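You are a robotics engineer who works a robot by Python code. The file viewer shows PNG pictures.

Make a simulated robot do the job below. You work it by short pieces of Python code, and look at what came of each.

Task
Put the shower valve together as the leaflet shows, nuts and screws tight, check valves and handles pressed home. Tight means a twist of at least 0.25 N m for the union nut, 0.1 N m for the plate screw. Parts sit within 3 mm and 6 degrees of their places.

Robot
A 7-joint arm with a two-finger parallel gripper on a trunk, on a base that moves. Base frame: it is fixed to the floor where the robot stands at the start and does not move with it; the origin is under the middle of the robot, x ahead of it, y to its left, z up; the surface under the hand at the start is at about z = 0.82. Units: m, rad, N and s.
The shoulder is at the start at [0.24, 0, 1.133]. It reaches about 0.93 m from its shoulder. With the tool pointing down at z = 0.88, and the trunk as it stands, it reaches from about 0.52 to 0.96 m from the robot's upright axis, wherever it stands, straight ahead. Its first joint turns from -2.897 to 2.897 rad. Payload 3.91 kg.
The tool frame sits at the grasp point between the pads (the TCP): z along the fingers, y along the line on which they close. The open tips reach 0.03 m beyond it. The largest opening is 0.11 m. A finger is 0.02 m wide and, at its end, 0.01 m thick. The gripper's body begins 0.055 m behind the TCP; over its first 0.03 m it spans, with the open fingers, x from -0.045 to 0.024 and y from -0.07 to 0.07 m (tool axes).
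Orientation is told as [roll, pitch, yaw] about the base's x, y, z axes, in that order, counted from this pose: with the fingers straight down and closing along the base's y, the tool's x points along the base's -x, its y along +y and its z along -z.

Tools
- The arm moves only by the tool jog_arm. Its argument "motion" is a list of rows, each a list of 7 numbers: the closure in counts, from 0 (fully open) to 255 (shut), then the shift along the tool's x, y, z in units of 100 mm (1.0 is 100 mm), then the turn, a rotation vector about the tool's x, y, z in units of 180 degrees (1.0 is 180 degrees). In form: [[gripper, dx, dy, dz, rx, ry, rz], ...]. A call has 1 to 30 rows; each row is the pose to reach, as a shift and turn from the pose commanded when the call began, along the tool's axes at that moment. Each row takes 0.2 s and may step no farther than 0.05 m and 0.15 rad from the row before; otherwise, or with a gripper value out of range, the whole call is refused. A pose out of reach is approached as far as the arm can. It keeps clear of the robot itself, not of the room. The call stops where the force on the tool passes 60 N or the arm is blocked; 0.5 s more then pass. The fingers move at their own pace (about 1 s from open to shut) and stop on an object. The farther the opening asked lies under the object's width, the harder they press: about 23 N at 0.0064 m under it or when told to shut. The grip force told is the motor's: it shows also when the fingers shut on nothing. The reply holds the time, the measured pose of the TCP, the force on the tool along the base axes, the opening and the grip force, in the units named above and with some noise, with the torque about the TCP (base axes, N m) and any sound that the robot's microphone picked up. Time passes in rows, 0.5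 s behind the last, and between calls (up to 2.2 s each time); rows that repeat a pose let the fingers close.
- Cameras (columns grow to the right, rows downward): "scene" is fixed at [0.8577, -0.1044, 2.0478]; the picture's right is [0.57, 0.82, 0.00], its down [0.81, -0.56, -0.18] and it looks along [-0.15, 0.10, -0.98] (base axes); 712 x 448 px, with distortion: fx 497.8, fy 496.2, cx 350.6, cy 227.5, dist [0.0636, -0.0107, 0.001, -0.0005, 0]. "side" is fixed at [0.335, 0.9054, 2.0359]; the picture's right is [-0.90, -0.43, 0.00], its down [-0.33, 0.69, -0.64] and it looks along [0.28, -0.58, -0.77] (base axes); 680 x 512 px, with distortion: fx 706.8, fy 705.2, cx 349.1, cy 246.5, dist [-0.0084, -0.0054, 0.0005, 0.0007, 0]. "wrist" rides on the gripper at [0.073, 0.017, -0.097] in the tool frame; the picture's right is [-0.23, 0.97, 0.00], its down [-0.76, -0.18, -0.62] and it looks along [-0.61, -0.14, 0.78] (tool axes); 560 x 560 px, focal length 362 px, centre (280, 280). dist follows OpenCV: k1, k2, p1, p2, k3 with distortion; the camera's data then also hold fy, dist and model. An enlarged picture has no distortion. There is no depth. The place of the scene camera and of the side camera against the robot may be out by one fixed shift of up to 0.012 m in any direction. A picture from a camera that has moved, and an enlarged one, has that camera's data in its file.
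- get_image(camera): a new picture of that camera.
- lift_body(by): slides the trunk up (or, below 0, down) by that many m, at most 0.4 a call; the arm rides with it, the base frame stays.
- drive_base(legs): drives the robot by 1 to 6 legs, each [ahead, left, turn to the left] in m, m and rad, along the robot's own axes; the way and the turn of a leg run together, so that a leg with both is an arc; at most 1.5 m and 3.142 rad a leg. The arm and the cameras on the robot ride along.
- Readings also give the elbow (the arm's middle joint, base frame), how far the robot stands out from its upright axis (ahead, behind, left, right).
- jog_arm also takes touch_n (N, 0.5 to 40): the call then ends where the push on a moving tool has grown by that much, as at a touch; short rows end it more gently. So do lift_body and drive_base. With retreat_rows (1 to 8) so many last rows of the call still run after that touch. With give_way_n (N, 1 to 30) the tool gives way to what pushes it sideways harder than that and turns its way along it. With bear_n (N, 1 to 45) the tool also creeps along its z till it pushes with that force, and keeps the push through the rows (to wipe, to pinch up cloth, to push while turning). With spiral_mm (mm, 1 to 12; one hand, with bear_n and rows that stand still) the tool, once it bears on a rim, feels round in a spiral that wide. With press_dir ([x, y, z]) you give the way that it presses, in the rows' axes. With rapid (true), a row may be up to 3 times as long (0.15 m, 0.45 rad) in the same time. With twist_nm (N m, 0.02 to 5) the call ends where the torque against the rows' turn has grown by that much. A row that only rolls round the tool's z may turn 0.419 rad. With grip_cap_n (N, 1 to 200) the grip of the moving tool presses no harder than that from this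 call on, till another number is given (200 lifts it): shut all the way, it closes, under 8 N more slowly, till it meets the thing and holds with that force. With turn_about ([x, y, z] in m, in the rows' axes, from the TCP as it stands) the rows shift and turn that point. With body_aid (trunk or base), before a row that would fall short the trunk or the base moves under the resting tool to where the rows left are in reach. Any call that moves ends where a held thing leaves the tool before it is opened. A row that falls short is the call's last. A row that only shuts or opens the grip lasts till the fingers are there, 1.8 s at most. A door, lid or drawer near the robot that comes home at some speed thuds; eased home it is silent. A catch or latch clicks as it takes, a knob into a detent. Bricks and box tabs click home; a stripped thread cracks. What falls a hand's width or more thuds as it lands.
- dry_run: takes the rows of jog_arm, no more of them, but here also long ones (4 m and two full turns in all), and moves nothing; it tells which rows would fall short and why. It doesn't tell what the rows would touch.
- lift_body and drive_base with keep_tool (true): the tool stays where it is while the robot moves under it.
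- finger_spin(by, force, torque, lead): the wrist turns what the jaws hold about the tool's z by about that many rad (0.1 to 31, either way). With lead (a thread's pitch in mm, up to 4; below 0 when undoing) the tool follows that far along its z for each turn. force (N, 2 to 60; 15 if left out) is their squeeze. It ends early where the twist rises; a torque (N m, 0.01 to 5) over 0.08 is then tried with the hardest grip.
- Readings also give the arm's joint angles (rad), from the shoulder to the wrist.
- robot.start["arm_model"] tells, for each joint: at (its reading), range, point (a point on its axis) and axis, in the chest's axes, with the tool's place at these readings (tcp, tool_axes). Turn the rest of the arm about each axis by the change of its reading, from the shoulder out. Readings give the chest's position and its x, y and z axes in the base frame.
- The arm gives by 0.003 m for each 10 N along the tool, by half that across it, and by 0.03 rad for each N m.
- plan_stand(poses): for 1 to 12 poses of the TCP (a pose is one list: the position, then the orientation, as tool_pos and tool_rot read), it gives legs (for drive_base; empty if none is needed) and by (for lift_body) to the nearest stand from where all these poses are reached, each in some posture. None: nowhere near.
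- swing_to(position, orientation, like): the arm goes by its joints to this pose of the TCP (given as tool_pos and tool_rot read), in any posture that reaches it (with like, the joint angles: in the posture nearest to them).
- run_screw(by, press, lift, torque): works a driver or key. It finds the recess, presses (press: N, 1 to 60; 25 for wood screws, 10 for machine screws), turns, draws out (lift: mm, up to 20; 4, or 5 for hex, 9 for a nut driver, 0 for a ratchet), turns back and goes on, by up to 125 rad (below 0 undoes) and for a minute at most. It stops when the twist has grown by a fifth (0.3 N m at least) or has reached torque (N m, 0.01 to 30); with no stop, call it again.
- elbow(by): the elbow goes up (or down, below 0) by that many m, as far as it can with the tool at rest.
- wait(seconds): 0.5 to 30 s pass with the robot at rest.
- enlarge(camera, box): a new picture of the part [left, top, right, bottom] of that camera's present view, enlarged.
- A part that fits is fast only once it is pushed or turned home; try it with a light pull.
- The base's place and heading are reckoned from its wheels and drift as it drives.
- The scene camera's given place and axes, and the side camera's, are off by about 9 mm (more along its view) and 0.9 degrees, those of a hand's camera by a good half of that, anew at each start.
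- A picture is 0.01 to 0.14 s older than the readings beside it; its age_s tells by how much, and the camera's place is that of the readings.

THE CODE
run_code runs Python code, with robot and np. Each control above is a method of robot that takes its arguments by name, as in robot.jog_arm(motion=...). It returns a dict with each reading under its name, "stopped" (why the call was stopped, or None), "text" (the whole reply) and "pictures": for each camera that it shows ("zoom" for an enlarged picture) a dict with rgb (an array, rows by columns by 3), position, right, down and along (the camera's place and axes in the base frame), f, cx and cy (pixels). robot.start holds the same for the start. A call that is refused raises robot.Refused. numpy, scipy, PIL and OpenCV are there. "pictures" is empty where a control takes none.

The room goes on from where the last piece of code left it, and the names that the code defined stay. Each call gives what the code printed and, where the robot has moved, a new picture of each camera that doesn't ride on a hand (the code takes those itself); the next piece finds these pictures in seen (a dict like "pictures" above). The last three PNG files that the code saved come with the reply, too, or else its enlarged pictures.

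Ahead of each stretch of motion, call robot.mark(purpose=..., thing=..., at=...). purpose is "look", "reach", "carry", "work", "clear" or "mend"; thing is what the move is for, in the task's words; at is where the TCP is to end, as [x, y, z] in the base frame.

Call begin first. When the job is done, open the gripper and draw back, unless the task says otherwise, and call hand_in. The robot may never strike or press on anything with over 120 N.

Request:
begin()

```text
The code runs in /workdir/runs/start0.
clock: 0.0
tool_pos: [0.5667, -0.2582, 1.1524]
tool_rot: [0.0, 0.0, 0.001]
contact_force: [-0.6, 0.3, -0.4]
torque: [-0.04, 0.02, -0.01]
gripper_width: 0.1099
finger_force: 0.1
joint angles: [-0.293, 1.747, 1.087, 1.911, 1.222, 1.953, 1.414]
elbow: [0.5875, 0.0712, 1.2118]
trunk travel left (down, up): [-0.648, 0.034]
robot x, y, heading: [-0.0007, -0.001, -0.003]
stands out: [0.656, 0.34, 0.34, 0.34]
chest position: [0.1399, 0.0, 1.1335]
chest axes: [[1.0, 0.0, 0.0], [0.0, 1.0, 0.0], [0.0, 0.0, 1.0]]
at 0 s; pictures: scene, side
```

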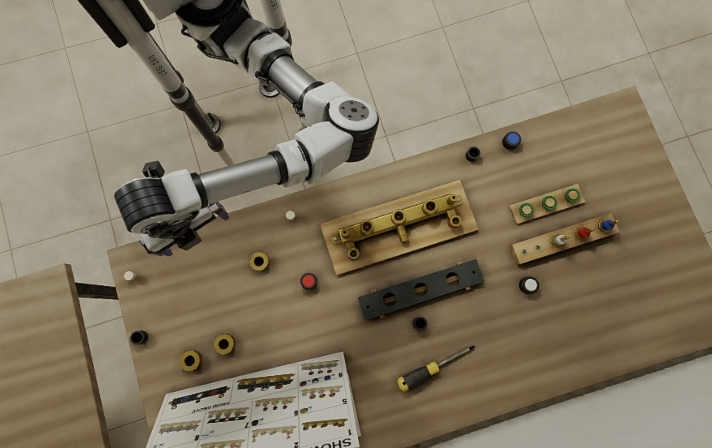

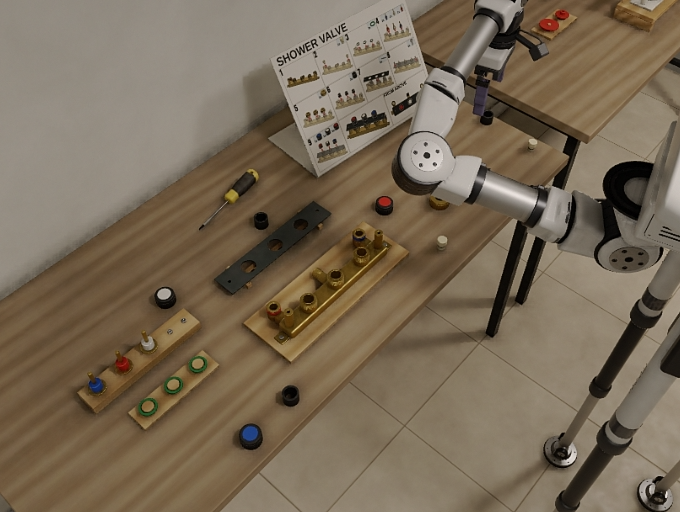

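```python
from PIL import Image
import cv2, json
print(robot.start.keys())
print(robot.start['text'])
print({k:(v if k!='rgb' else v.shape) for k,v in robot.start['pictures']['scene'].items()})
print({k:(v if k!='rgb' else v.shape) for k,v in robot.start['pictures']['side'].items()})
print(robot.start['arm_model'])
def save(p,name,scale=1):
    im=Image.fromarray(p['rgb'] if isinstance(p,dict) else p)
    if scale!=1: im=im.resize((int(im.width*scale),int(im.height*scale)),Image.LANCZOS)
    im.save(name)
r=robot.enlarge(camera='side',box=[265,0,435,180]); z=r['pictures']['zoom']; print(z['rgb'].shape, {k:v for k,v in z.items() if k!='rgb'}); save(z,'a.png')
r=robot.enlarge(camera='scene',box=[140,340,370,448]); save(r['pictures']['zoom'],'b.png')
r=robot.get_image(camera='wrist'); save(r['pictures']['wrist'],'c.png'); print({k:v for k,v in r['pictures']['wrist'].items() if k!='rgb'})
```

```text
dict_keys(['stopped', 'text', 'clock', 'tool_pos', 'tool_rot', 'contact_force', 'torque', 'gripper_width', 'finger_force', 'joint angles', 'elbow', 'trunk travel left (down, up)', 'robot x, y, heading', 'stands out', 'chest position', 'chest axes', 'pictures', 'arm_model'])
clock: 0.0
tool_pos: [0.5667, -0.2582, 1.1524]
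tool_rot: [0.0, 0.0, 0.001]
contact_force: [-0.6, 0.3, -0.4]
torque: [-0.04, 0.02, -0.01]
gripper_width: 0.1099
finger_force: 0.1
joint angles: [-0.293, 1.747, 1.087, 1.911, 1.222, 1.953, 1.414]
elbow: [0.5875, 0.0712, 1.2118]
trunk travel left (down, up): [-0.648, 0.034]
robot x, y, heading: [-0.0007, -0.001, -0.003]
stands out: [0.656, 0.34, 0.34, 0.34]
chest position: [0.1399, 0.0, 1.1335]
chest axes: [[1.0, 0.0, 0.0], [0.0, 1.0, 0.0], [0.0, 0.0, 1.0]]
{'position': array([ 0.8577, -0.1044,  2.0478]), 'right': array([0.5699, 0.8217, 0.    ]), 'down': array([ 0.8083, -0.5605, -0.1802]), 'along': array([-0.1481,  0.1027, -0.9836]), 'f': 497.8, 'cx': 350.6, 'cy': 227.5, 'fy': 496.2, 'dist': array([ 0.0636, -0.0107,  0.001 , -0.0005,  0.    ]), 'model': 'radial', 'age_s': 0.087, 'rgb': (448, 712, 3)}
{'position': array([0.335 , 0.9054, 2.0359]), 'right': array([-0.9011, -0.4335,  0.    ]), 'down': array([-0.3334,  0.693 , -0.6392]), 'along': array([ 0.2771, -0.576 , -0.769 ]), 'f': 706.8, 'cx': 349.1, 'cy': 246.5, 'fy': 705.2, 'dist': array([-0.0084, -0.0054,  0.0005,  0.0007,  0.    ]), 'model': 'radial', 'age_s': 0.058, 'rgb': (512, 680, 3)}
{'at': [-0.29356, 1.74655, 1.08699, 1.91026, 1.22138, 1.95372, 1.41319], 'range': [[-2.86234, 2.86234], [-1.15192, 2.16421], [-2.56563, 2.56563], [0.03491, 2.56563], [-2.86234, 2.86234], [-2.00713, 2.00713], [-3.00197, 3.00197]], 'point': [[0.1, 0.0, 0.1], [0.1, 0.0, 0.0], [0.2018, 0.0308, 0.0189], [0.4456, 0.0718, 0.0791], [0.4622, -0.0345, 0.1334], [0.4265, -0.2587, 0.2248], [0.4265, -0.2587, 0.1548]], 'axis': [[0.0, 0.0, -1.0], [0.2893, -0.9572, 0.0], [0.9425, 0.2849, 0.1749], [0.2828, -0.4005, -0.8716], [-0.1458, -0.9161, 0.3736], [0.9876, -0.1572, -0.0001], [-0.0001, 0.0, -1.0]], 'slides': [False, False, False, False, False, False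, False], 'tcp': [0.4265, -0.2587, 0.0198], 'tool_axes': [[-1.0, 0.0003, 0.0001], [0.0003, 1.0, 0.0], [-0.0001, 0.0, -1.0]]}
(513, 680, 3) {'position': array([0.335 , 0.9054, 2.0359]), 'right': array([-0.9011, -0.4335,  0.    ]), 'down': array([-0.3334,  0.693 , -0.6392]), 'along': array([ 0.2771, -0.576 , -0.769 ]), 'f': 2005.2, 'cx': 337.7, 'cy': 702.3, 'age_s': 0.058}
{'position': array([ 0.4928, -0.2405,  1.249 ]), 'right': array([ 0.2277,  0.9738, -0.0013]), 'down': array([ 0.7615, -0.1773,  0.6235]), 'along': array([ 0.6069, -0.1429, -0.7819]), 'f': 362.2, 'cx': 280.0, 'cy': 280.0, 'age_s': 0.02}
at 0 s; pictures: a.png, b.png, c.png
```

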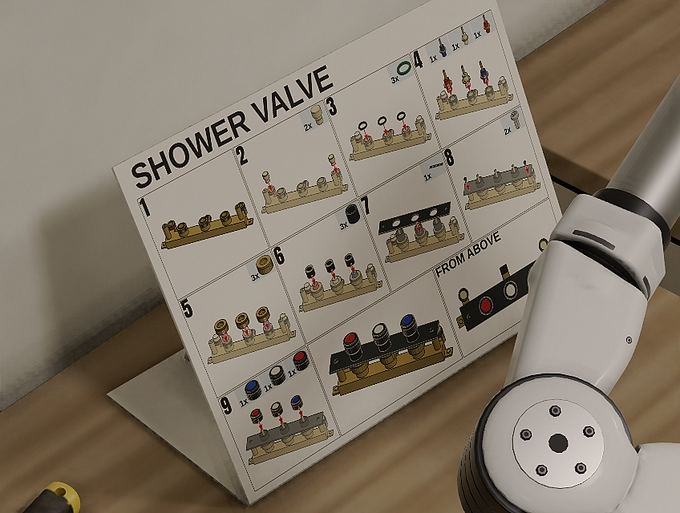

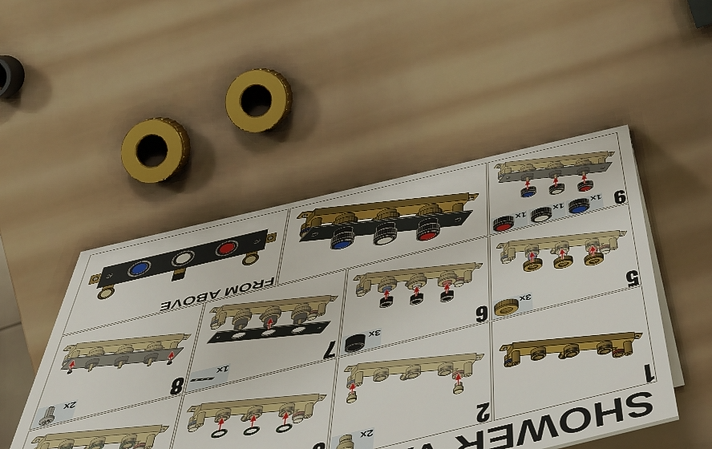

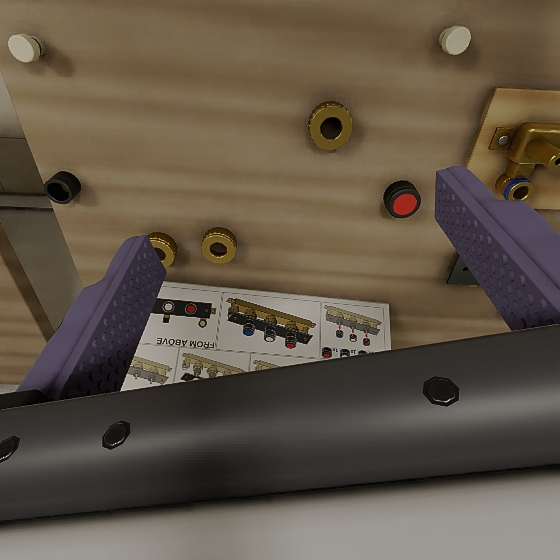

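```python
def zoom(cam,box,name=None,scale=1):
    r=robot.enlarge(camera=cam,box=box); z=r['pictures']['zoom']
    if name: save(z,name,scale)
    return z
zoom('side',[270,35,365,105],'a.png',1.6)
zoom('side',[335,0,430,70],'b.png',1.6)
zoom('side',[295,85,405,170],'c.png',1.6)
```

```text
at 0 s; pictures: a.png, b.png, c.png
```

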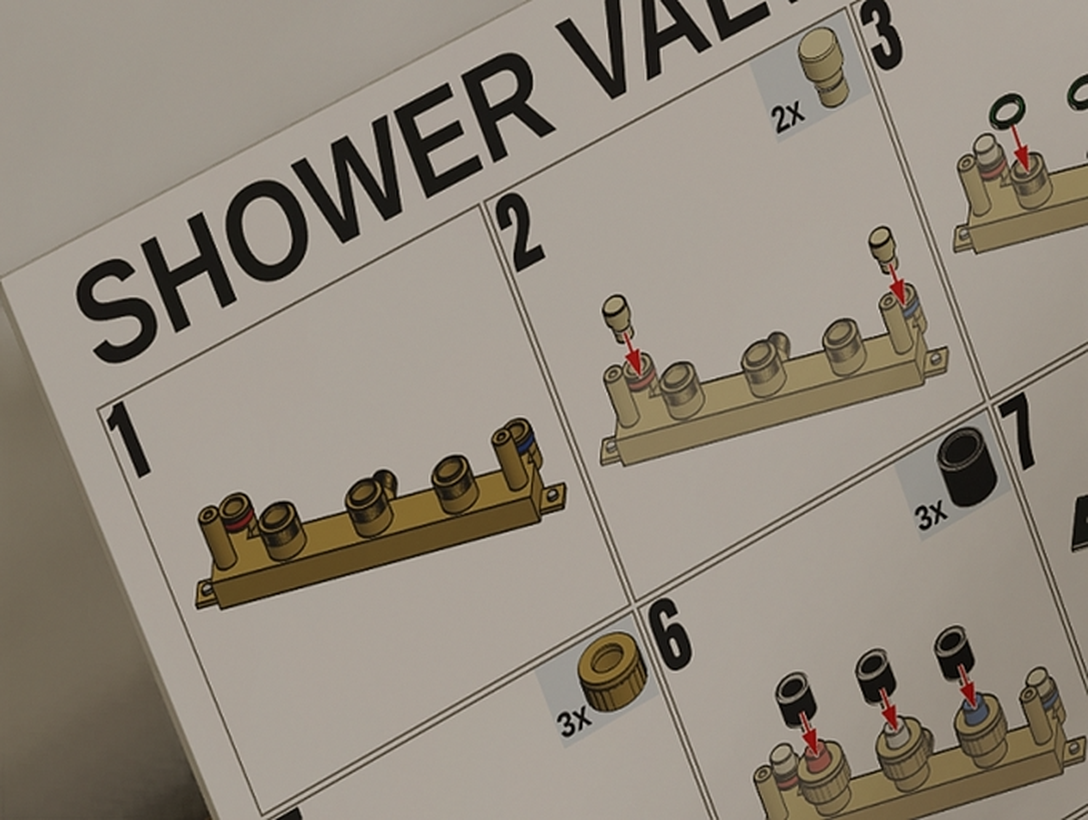

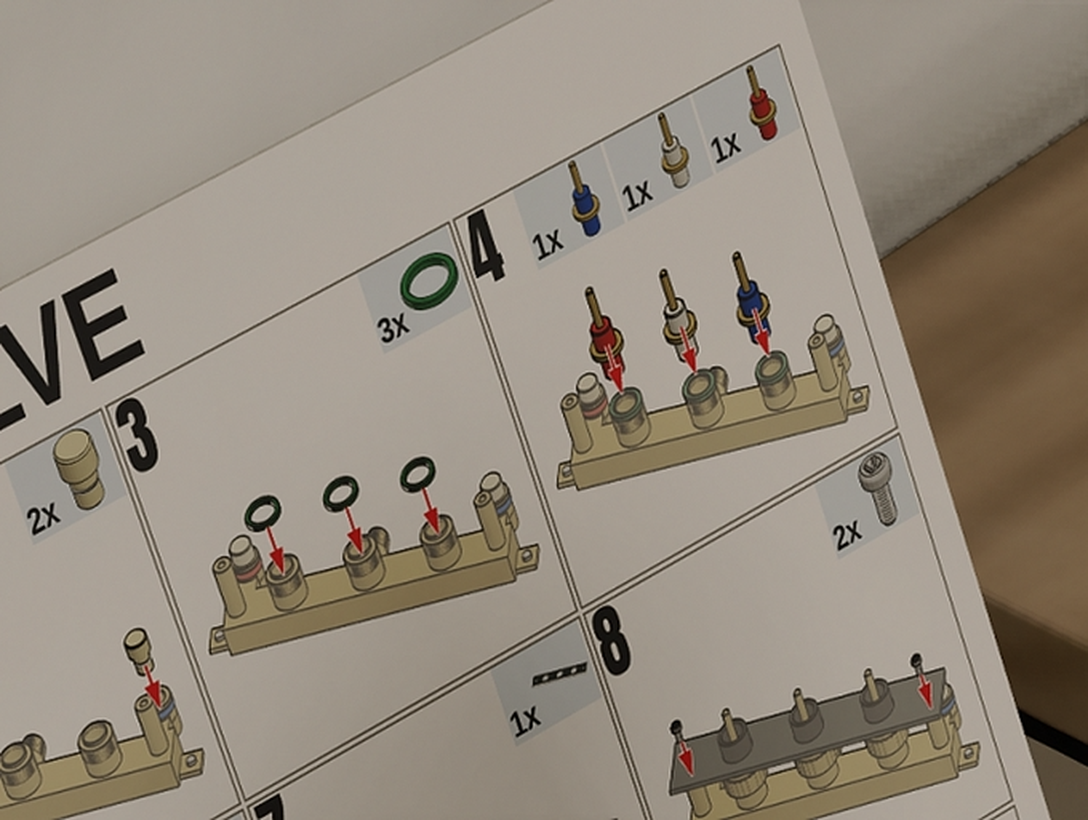

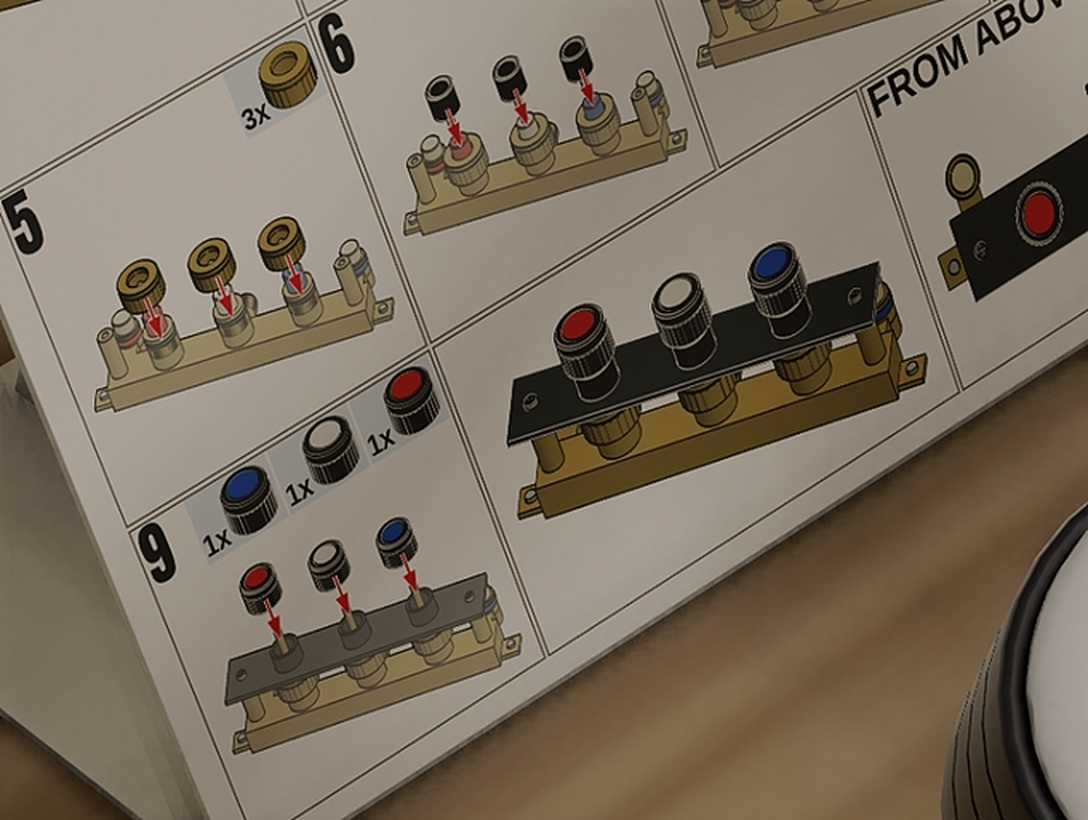

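```python
zoom('side',[240,215,415,365],'a.png',1.8)
zoom('side',[70,280,230,435],'b.png',1.8)
zoom('scene',[315,170,495,285],'c.png',1.8)
```

```text
at 0 s; pictures: a.png, b.png, c.png
```

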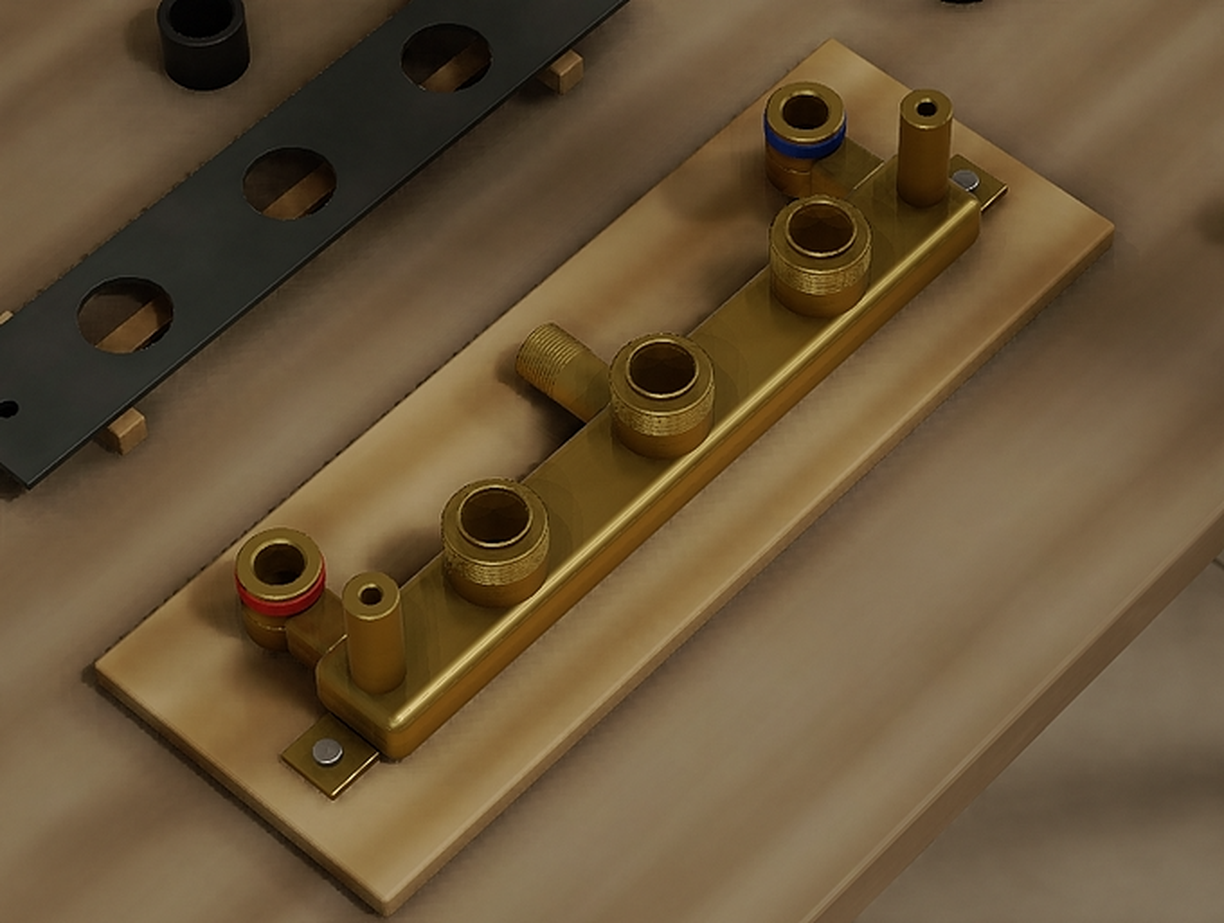

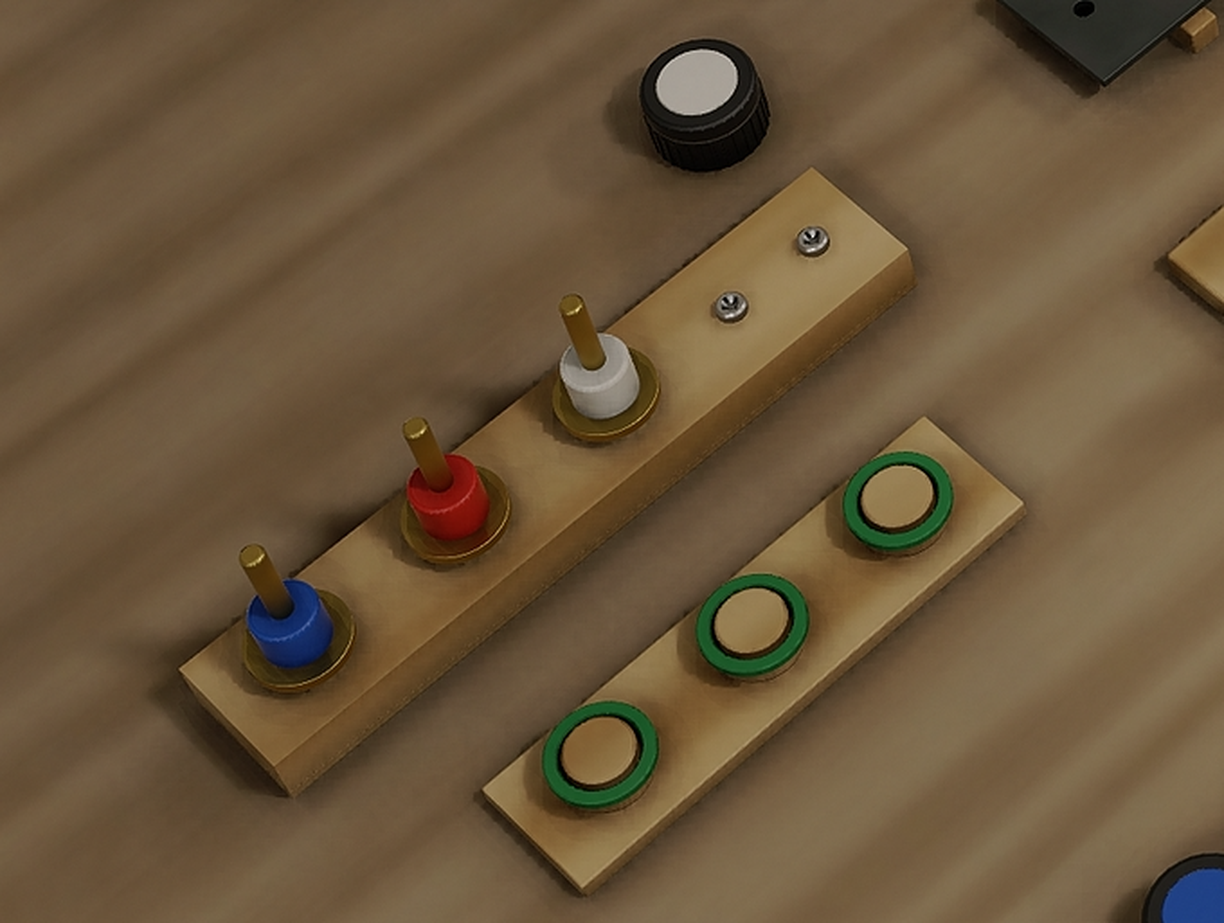

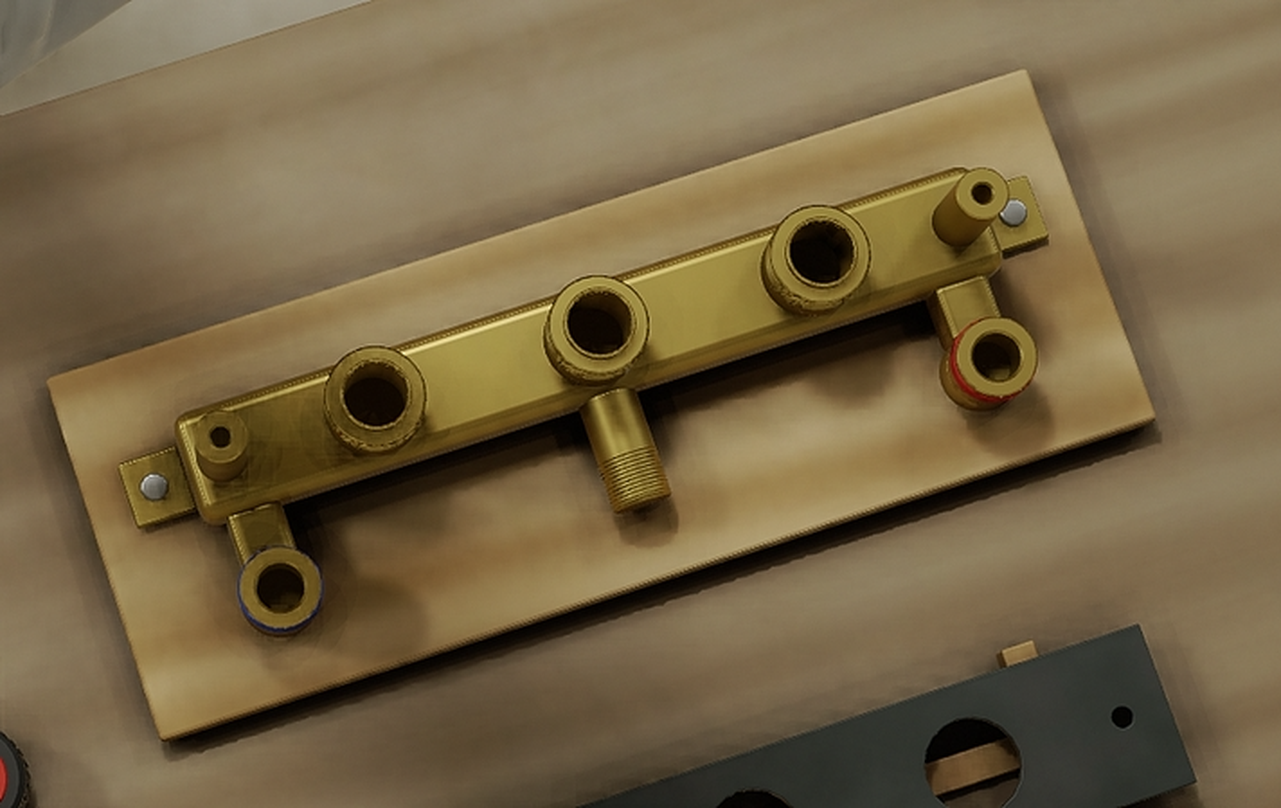

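```python
zoom('scene',[500,175,630,280],'a.png',1.8)
zoom('scene',[345,250,500,400],'b.png',1.8)
zoom('side',[190,160,340,300],'c.png',1.8)
```

```text
at 0 s; pictures: a.png, b.png, c.png
```

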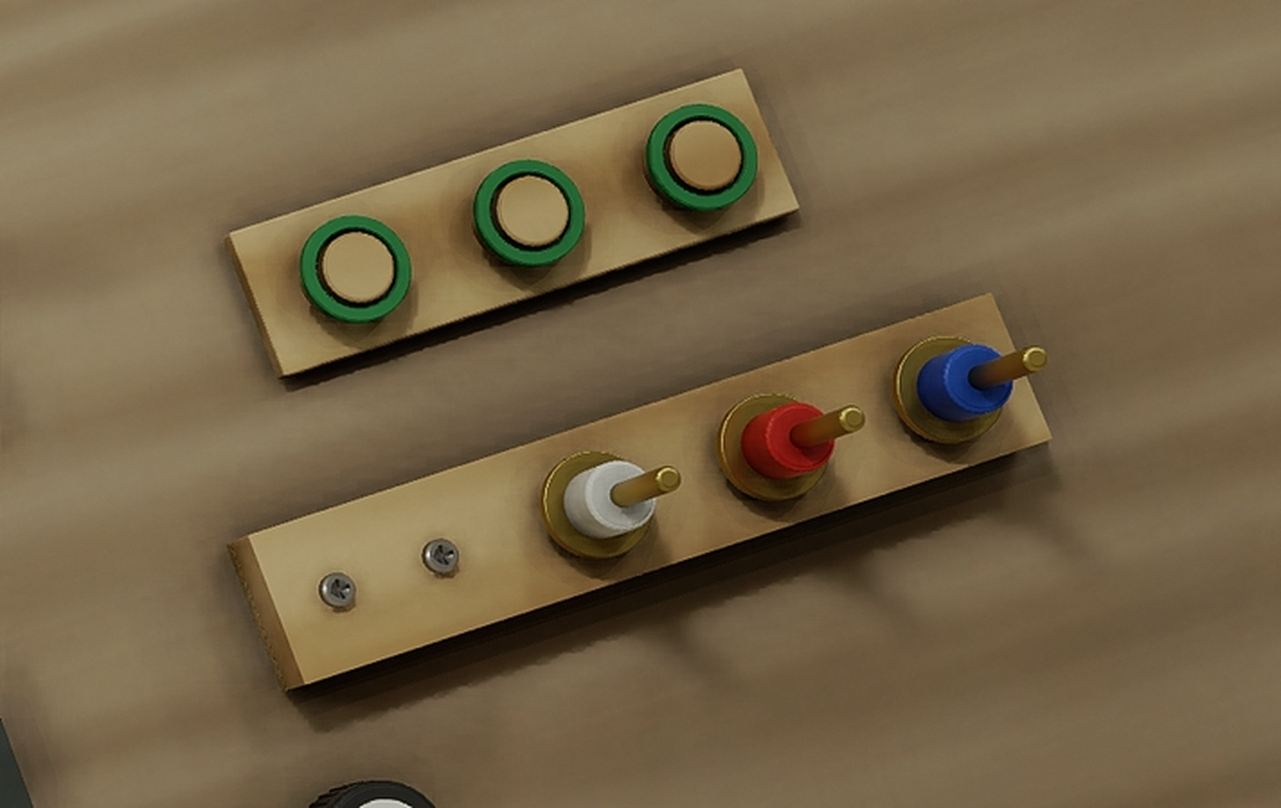

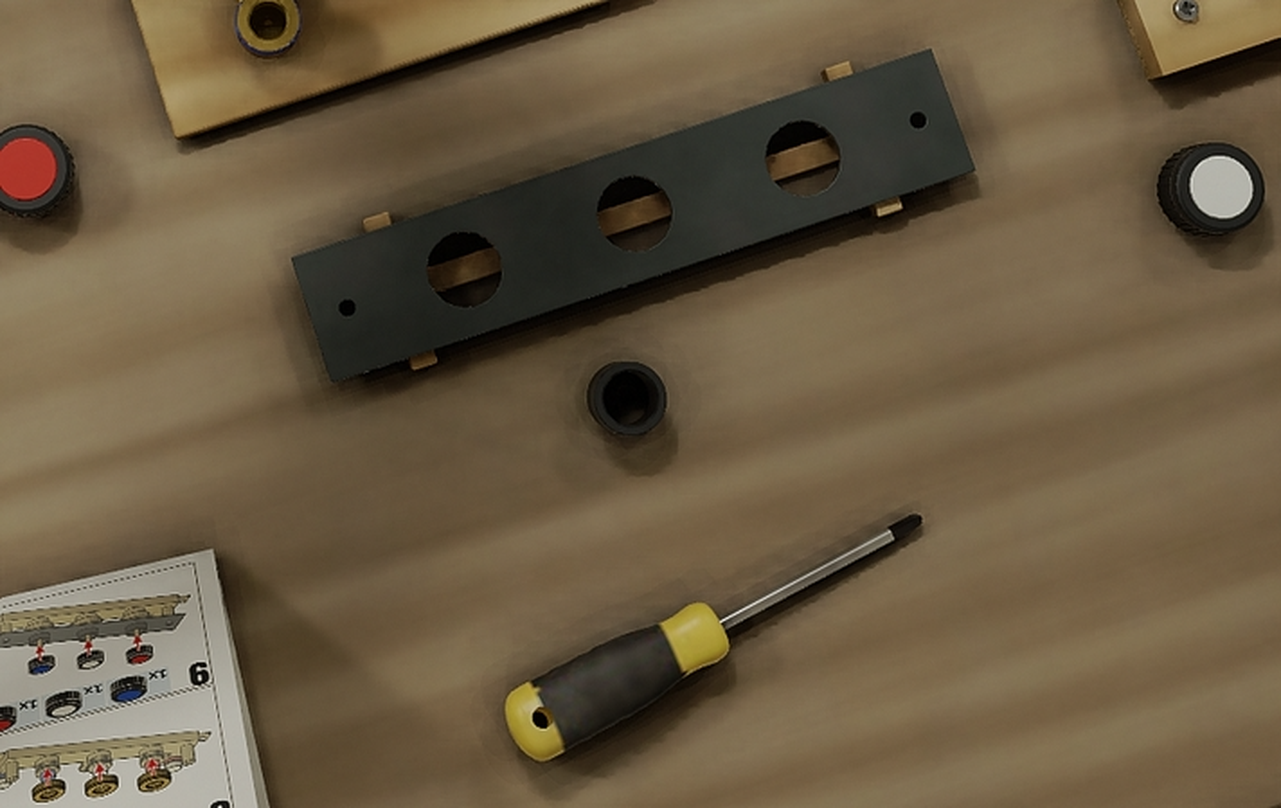

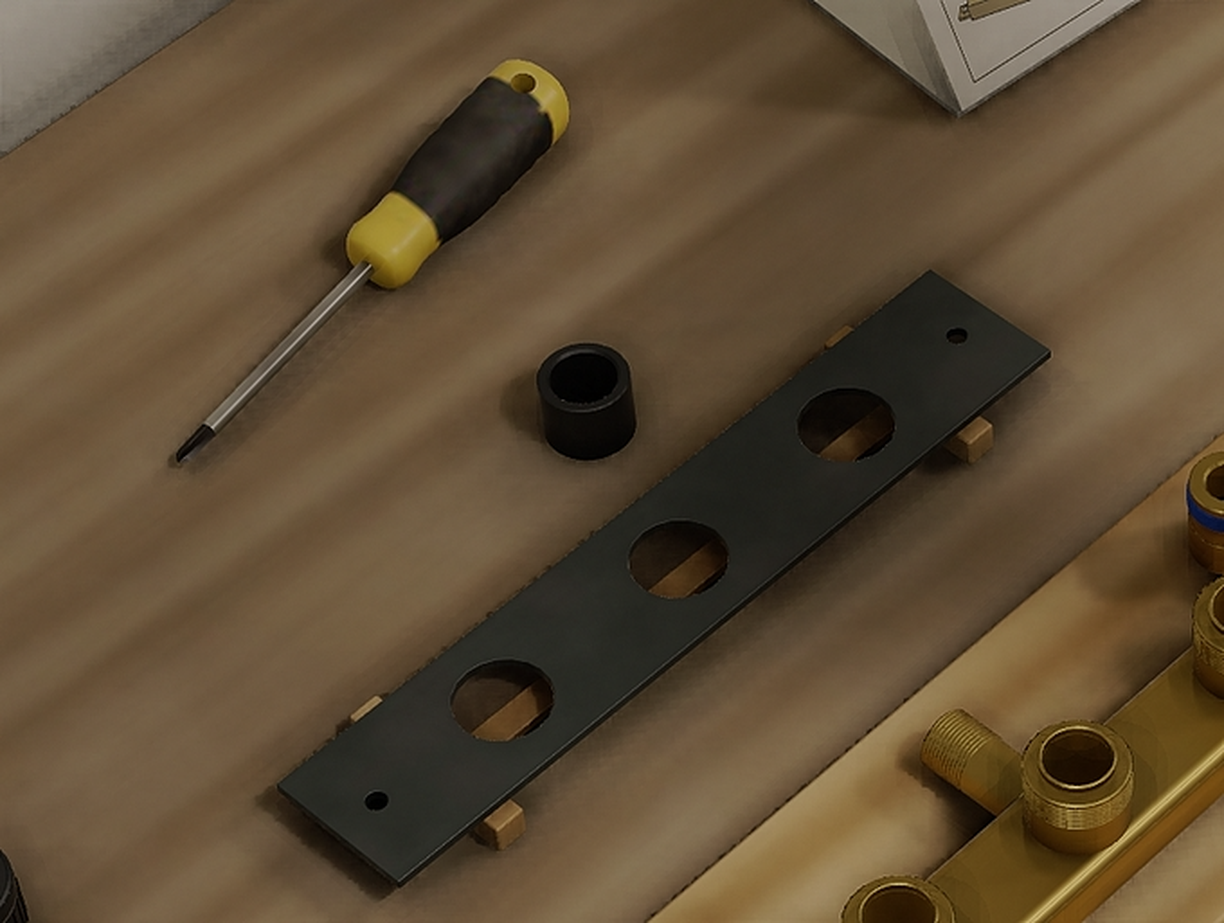

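```python
def tile(ims,name,cols=None,h=None):
    ims=[i['rgb'] if isinstance(i,dict) else i for i in ims]
    h=h or max(i.shape[0] for i in ims)
    ims=[cv2.resize(i,(int(i.shape[1]*h/i.shape[0]),h),interpolation=cv2.INTER_CUBIC) for i in ims]
    cols=cols or len(ims)
    rows=[np.hstack(ims[k:k+cols]) for k in range(0,len(ims),cols)]
    W=max(r.shape[1] for r in rows)
    rows=[np.pad(r,((0,0),(0,W-r.shape[1]),(0,0))) for r in rows]
    Image.fromarray(np.vstack(rows)).save(name)
tile([zoom('side',[400,195,480,260]),zoom('side',[470,100,550,160]),zoom('side',[225,375,315,455]),zoom('side',[355,180,435,240])],'a.png',2)
tile([zoom('scene',[240,200,330,295]),zoom('scene',[110,260,240,380]),zoom('scene',[455,120,535,175]),zoom('scene',[505,265,555,305])],'b.png',2)
```

```text
at 0 s; pictures: a.png, b.png
```

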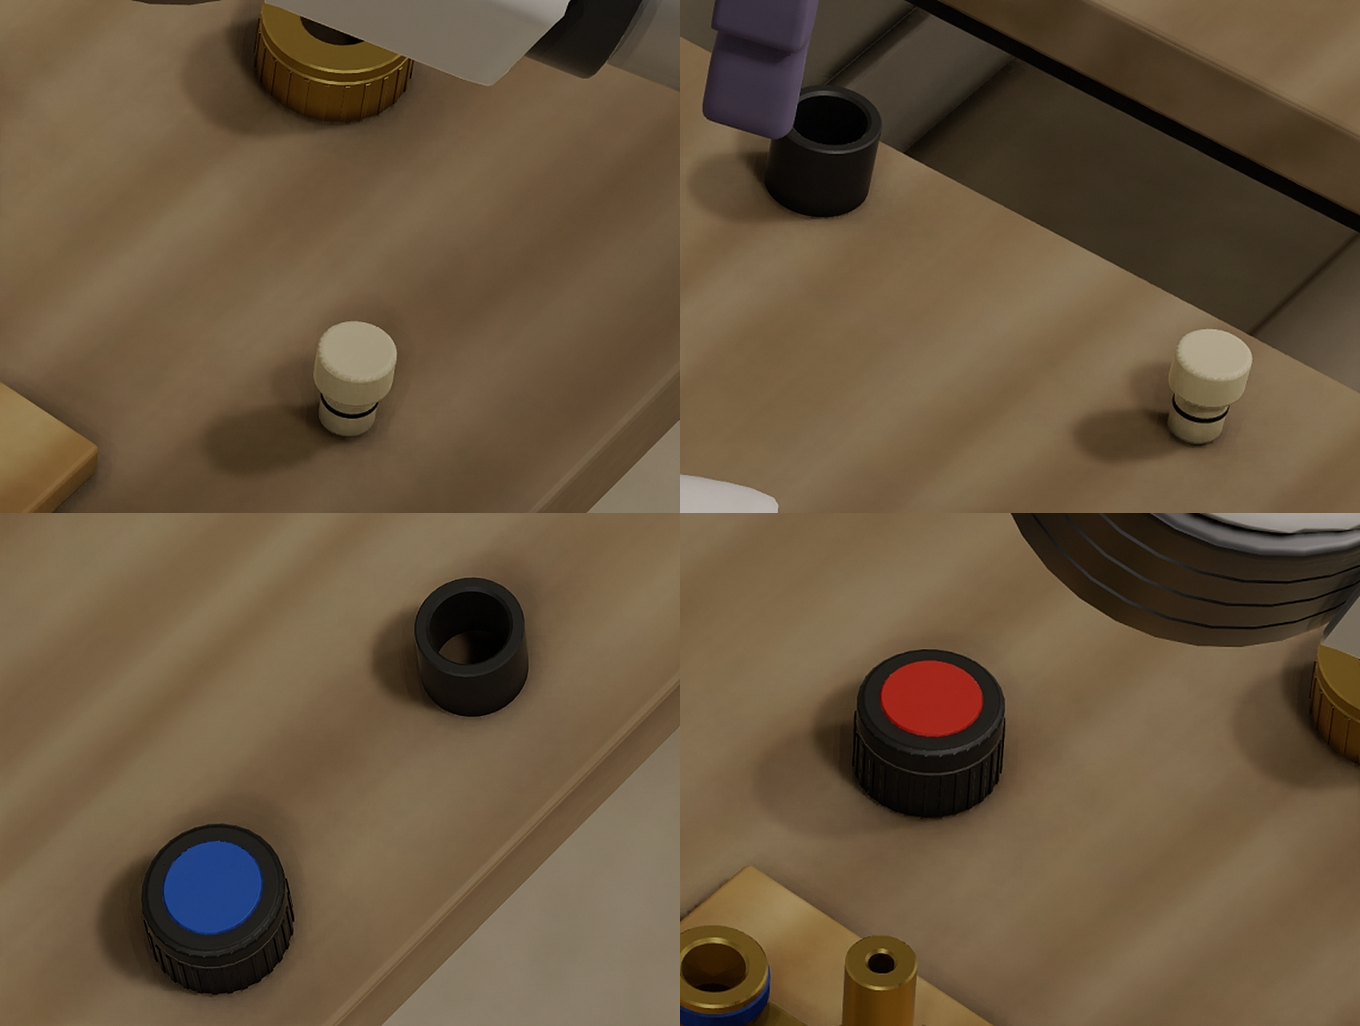

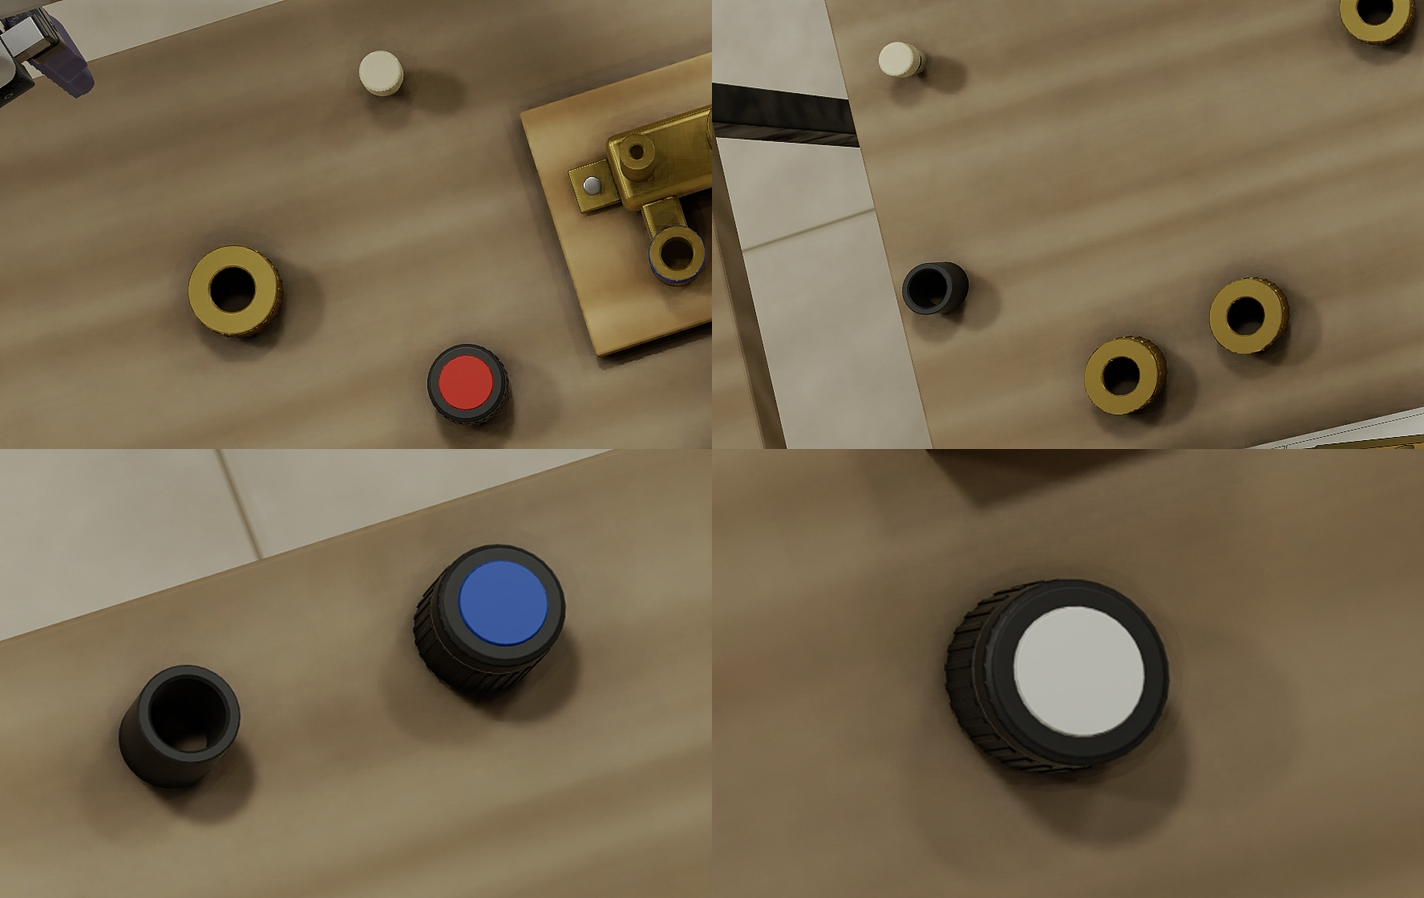

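```python
from scipy.spatial.transform import Rotation as Rot
from scipy.optimize import least_squares
np.set_printoptions(precision=4,suppress=True,linewidth=160)
def Kd(p):
    K=np.array([[p['f'],0,p['cx']],[0,p.get('fy',p['f']),p['cy']],[0,0,1.]]); d=np.array(p.get('dist',np.zeros(5)),float); return K,d
def axes(p):
    R=np.array([p['right'],p['down'],p['along']],float).T
    u,s,vt=np.linalg.svd(R); return u@vt
def nrm(p,u,v):
    K,d=Kd(p); x=cv2.undistortPoints(np.array([[[u,v]]],float),K,d)[0,0]; return np.array([x[0],x[1],1.])
def ray(p,u,v):
    d=axes(p)@nrm(p,u,v); return np.array(p['position'],float),d/np.linalg.norm(d)
def hit(p,u,v,z):
    o,d=ray(p,u,v); return o+d*(z-o[2])/d[2]
def proj(p,P):
    K,d=Kd(p); X=(np.atleast_2d(P)-p['position'])@axes(p)
    q=cv2.projectPoints(X.reshape(-1,1,3),np.zeros(3),np.zeros(3),K,d)[0].reshape(-1,2)
    return q if np.ndim(P)>1 else q[0]
def tri(rays):
    A=np.zeros((3,3));b=np.zeros(3)
    for o,d in rays:
        M=np.eye(3)-np.outer(d,d);A+=M;b+=M@o
    X=np.linalg.solve(A,b); return X,[np.linalg.norm(np.cross(X-o,d)) for o,d in rays]
S0=robot.start['pictures']['scene'];D0=robot.start['pictures']['side']
pts={'cv1':((290,215),(442,240)),'cv2':((129,276),(532,143)),'redH':((309,282),(384,203)),'blueH':((512,140),(250,435)),'whiteH':((530,286),(164,295)),
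'sl1':((473,153),(290,393)),'sl2':((420,323),(261,217)),'sl3':((138,338),(487,114)),'b_blue':((368,227),(362,252)),'b_mid':((399,216),(335,275)),'b_red':((430,206),(308,299)),
'in_blue':((354,254),(358,233)),'in_red':((455,221),(273,306)),'seal1':((527,210),(198,362)),'seal2':((549,203),(173,383)),'seal3':((572,195),(147,405))}
for k,(a,b) in pts.items():
    X,e=tri([ray(S0,*a),ray(D0,*b)]); print(k,X,np.round(e,4))
for k,a in {'nut1':(259,261),'nut2':(224,344),'nut3':(190,361),'drv_butt':(400,385),'drv_tip':(475,348),'tableA':(108,251),'tableB':(636,87),'leaf':(344,353),'leaf2':(166,393)}.items(): print(k,hit(S0,*a,0.83))
print(robot.__dict__.keys() if hasattr(robot,'__dict__') else None, [m for m in dir(robot) if not m.startswith('_')])
```

```text
cv1 [ 0.5772 -0.0806  0.8646] [0.0074 0.0074]
cv2 [ 0.4886 -0.467   0.8698] [0.0088 0.0088]
redH [ 0.7376 -0.1332  0.8572] [0.0077 0.0077]
blueH [0.7281 0.4857 0.8461] [0.0053 0.0053]
whiteH [1.0444 0.2959 0.8461] [0.0083 0.0083]
sl1 [0.7013 0.3832 0.852 ] [0.0062 0.0062]
sl2 [0.9663 0.0279 0.8584] [0.0092 0.0092]
sl3 [ 0.6229 -0.5204  0.8719] [0.0082 0.0082]
b_blue [0.7108 0.0521 0.8972] [0.0045 0.0045]
b_mid [0.7327 0.1288 0.8962] [0.0069 0.0069]
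b_red [0.7548 0.204  0.8937] [0.0071 0.0071]
in_blue [ 0.7452 -0.0086  0.8776] [0.0074 0.0074]
in_red [0.817  0.2369 0.873 ] [0.0075 0.0075]
seal1 [0.8921 0.4023 0.8519] [0.0058 0.0058]
seal2 [0.9097 0.4591 0.8485] [0.0071 0.0071]
seal3 [0.926  0.5177 0.8486] [0.0077 0.0077]
nut1 [ 0.6152 -0.2093  0.83  ]
nut2 [ 0.7346 -0.3835  0.83  ]
nut3 [ 0.722  -0.4684  0.83  ]
drv_butt [ 1.0481 -0.0961  0.83  ]
drv_tip [1.0806 0.099  0.83  ]
tableA [ 0.3861 -0.4946  0.83  ]
tableB [0.7891 0.8338 0.83  ]
leaf [ 0.9144 -0.1627  0.83  ]
leaf2 [ 0.7516 -0.5495  0.83  ]
dict_keys(['_n', 'start', '_answer']) ['Refused', 'start']
at 0 s; pictures: none, as the robot has not moved
```

```python
zoom('side',[440,0,570,130],'a.png',1.5)
zoom('scene',[105,150,245,265],'b.png',1.5)
tile([zoom('wrist',[40,220,220,400]),zoom('wrist',[400,150,560,340])],'c.png')
```

```text
at 0 s; pictures: a.png, b.png, c.png
```

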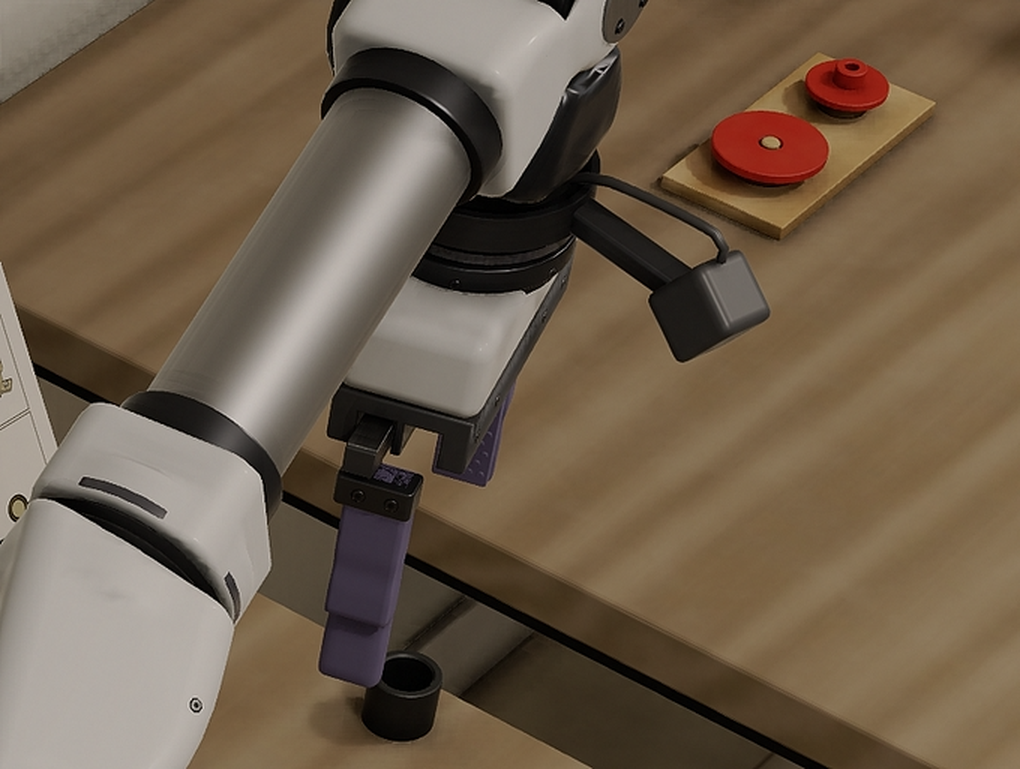

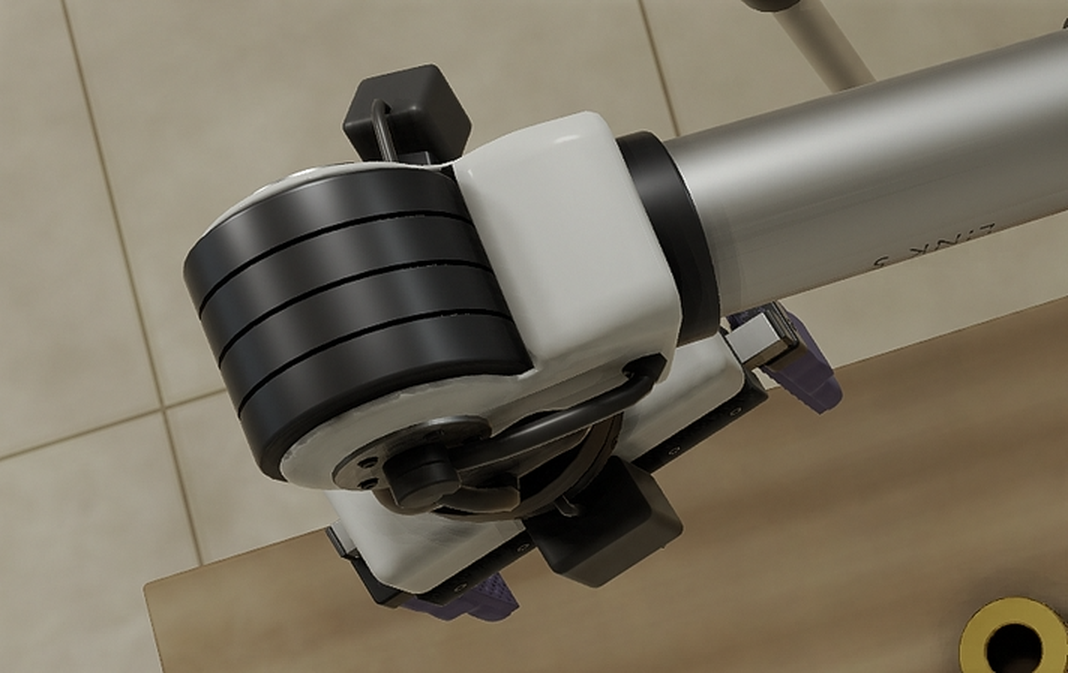

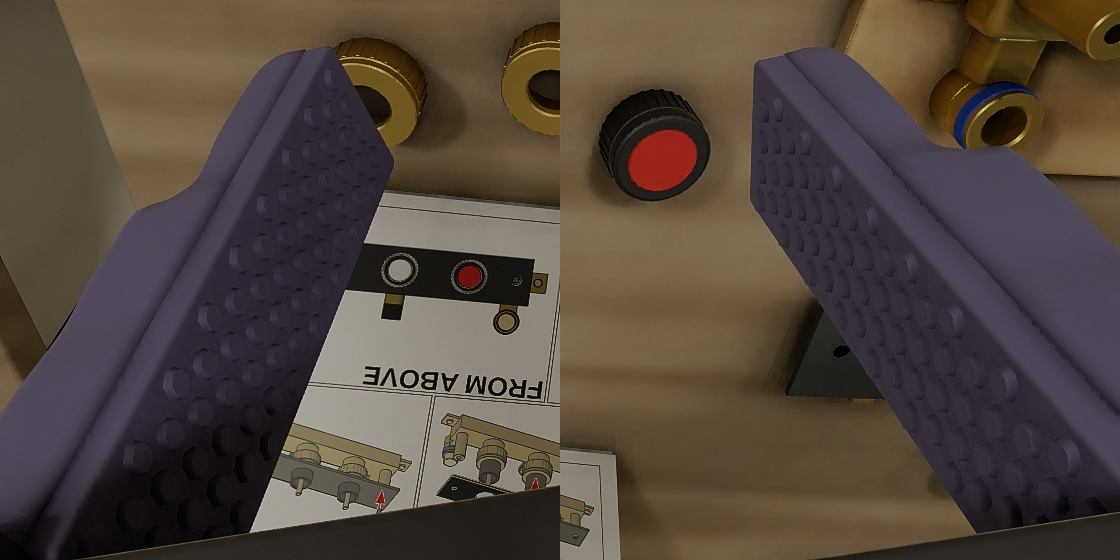

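```python
AM=robot.start['arm_model']
q0=np.array(AM['at']);JP=np.array(AM['point']);JA=np.array(AM['axis']);JA/=np.linalg.norm(JA,axis=1)[:,None];JR=np.array(AM['range'])
def fk(q,allpts=False):
    R=np.eye(3);t=np.zeros(3);pts=[]
    for i in range(7):
        pts.append(R@JP[i]+t)
        Ri=Rot.from_rotvec(JA[i]*(q[i]-q0[i])).as_matrix(); ti=JP[i]-Ri@JP[i]
        t=R@ti+t;R=R@Ri
    p=R@np.array(AM['tcp'])+t; Rt=R@np.array(AM['tool_axes']).T
    return (p,Rt,np.array(pts)) if allpts else (p,Rt)
for q4 in [0.035,0.3,0.6,1,1.5,2,2.3,2.565]:
    q=q0.copy();q[3]=q4;p,R,P=fk(q,True);print(q4,np.linalg.norm(P[5]-P[1]))
R0=np.diag([-1.,1,-1])
def Rrpy(r): return Rot.from_euler('xyz',r).as_matrix()@R0
def rpy(R): return Rot.from_matrix(R@R0.T).as_euler('xyz')
for k,a in {'cart_w':(559,241),'cart_r':(583,233),'cart_b':(607,225),'scr1':(524,252),'scr2':(537,247),'plate':(421,290)}.items(): print(k,hit(S0,*a,0.86))
Y=-0.294
poses=[[0.62,-0.52,0.865,0,0,Y],[1.0,0.57,0.89,0,0,Y],[0.733,0.129,0.93,0,0,Y],[0.722,-0.468,0.86,0,0,Y],[1.044,0.296,0.87,0,0,Y]]
print(robot.plan_stand(poses=poses)['text'])
print(robot.plan_stand(poses=poses[1:3]+poses[4:])['text'])
print(robot.plan_stand(poses=[poses[0],poses[2],poses[3]])['text'])
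```

```text
0.035 0.721108921979929
0.3 0.7224368612905887
0.6 0.7086639548990231
1 0.6656484991402628
1.5 0.5748642043073139
2 0.4483376378395717
2.3 0.3584593671608221
2.565 0.2723009135659386
cart_w [0.9896 0.4103 0.86  ]
cart_r [1.0064 0.4688 0.86  ]
cart_b [1.0232 0.5274 0.86  ]
scr1 [0.9636 0.3259 0.86  ]
scr2 [0.9716 0.3586 0.86  ]
plate [0.8977 0.0706 0.86  ]
legs: [[0.375, 0.15, 0.0], [0.0, 0.0, -0.262]]
by: -0.3
legs: [[0.3, 0.3, 0.0]]
by: -0.1
legs: [[0.075, -0.075, 0.0]]
by: 0.0
at 0 s; pictures: scene, side
```

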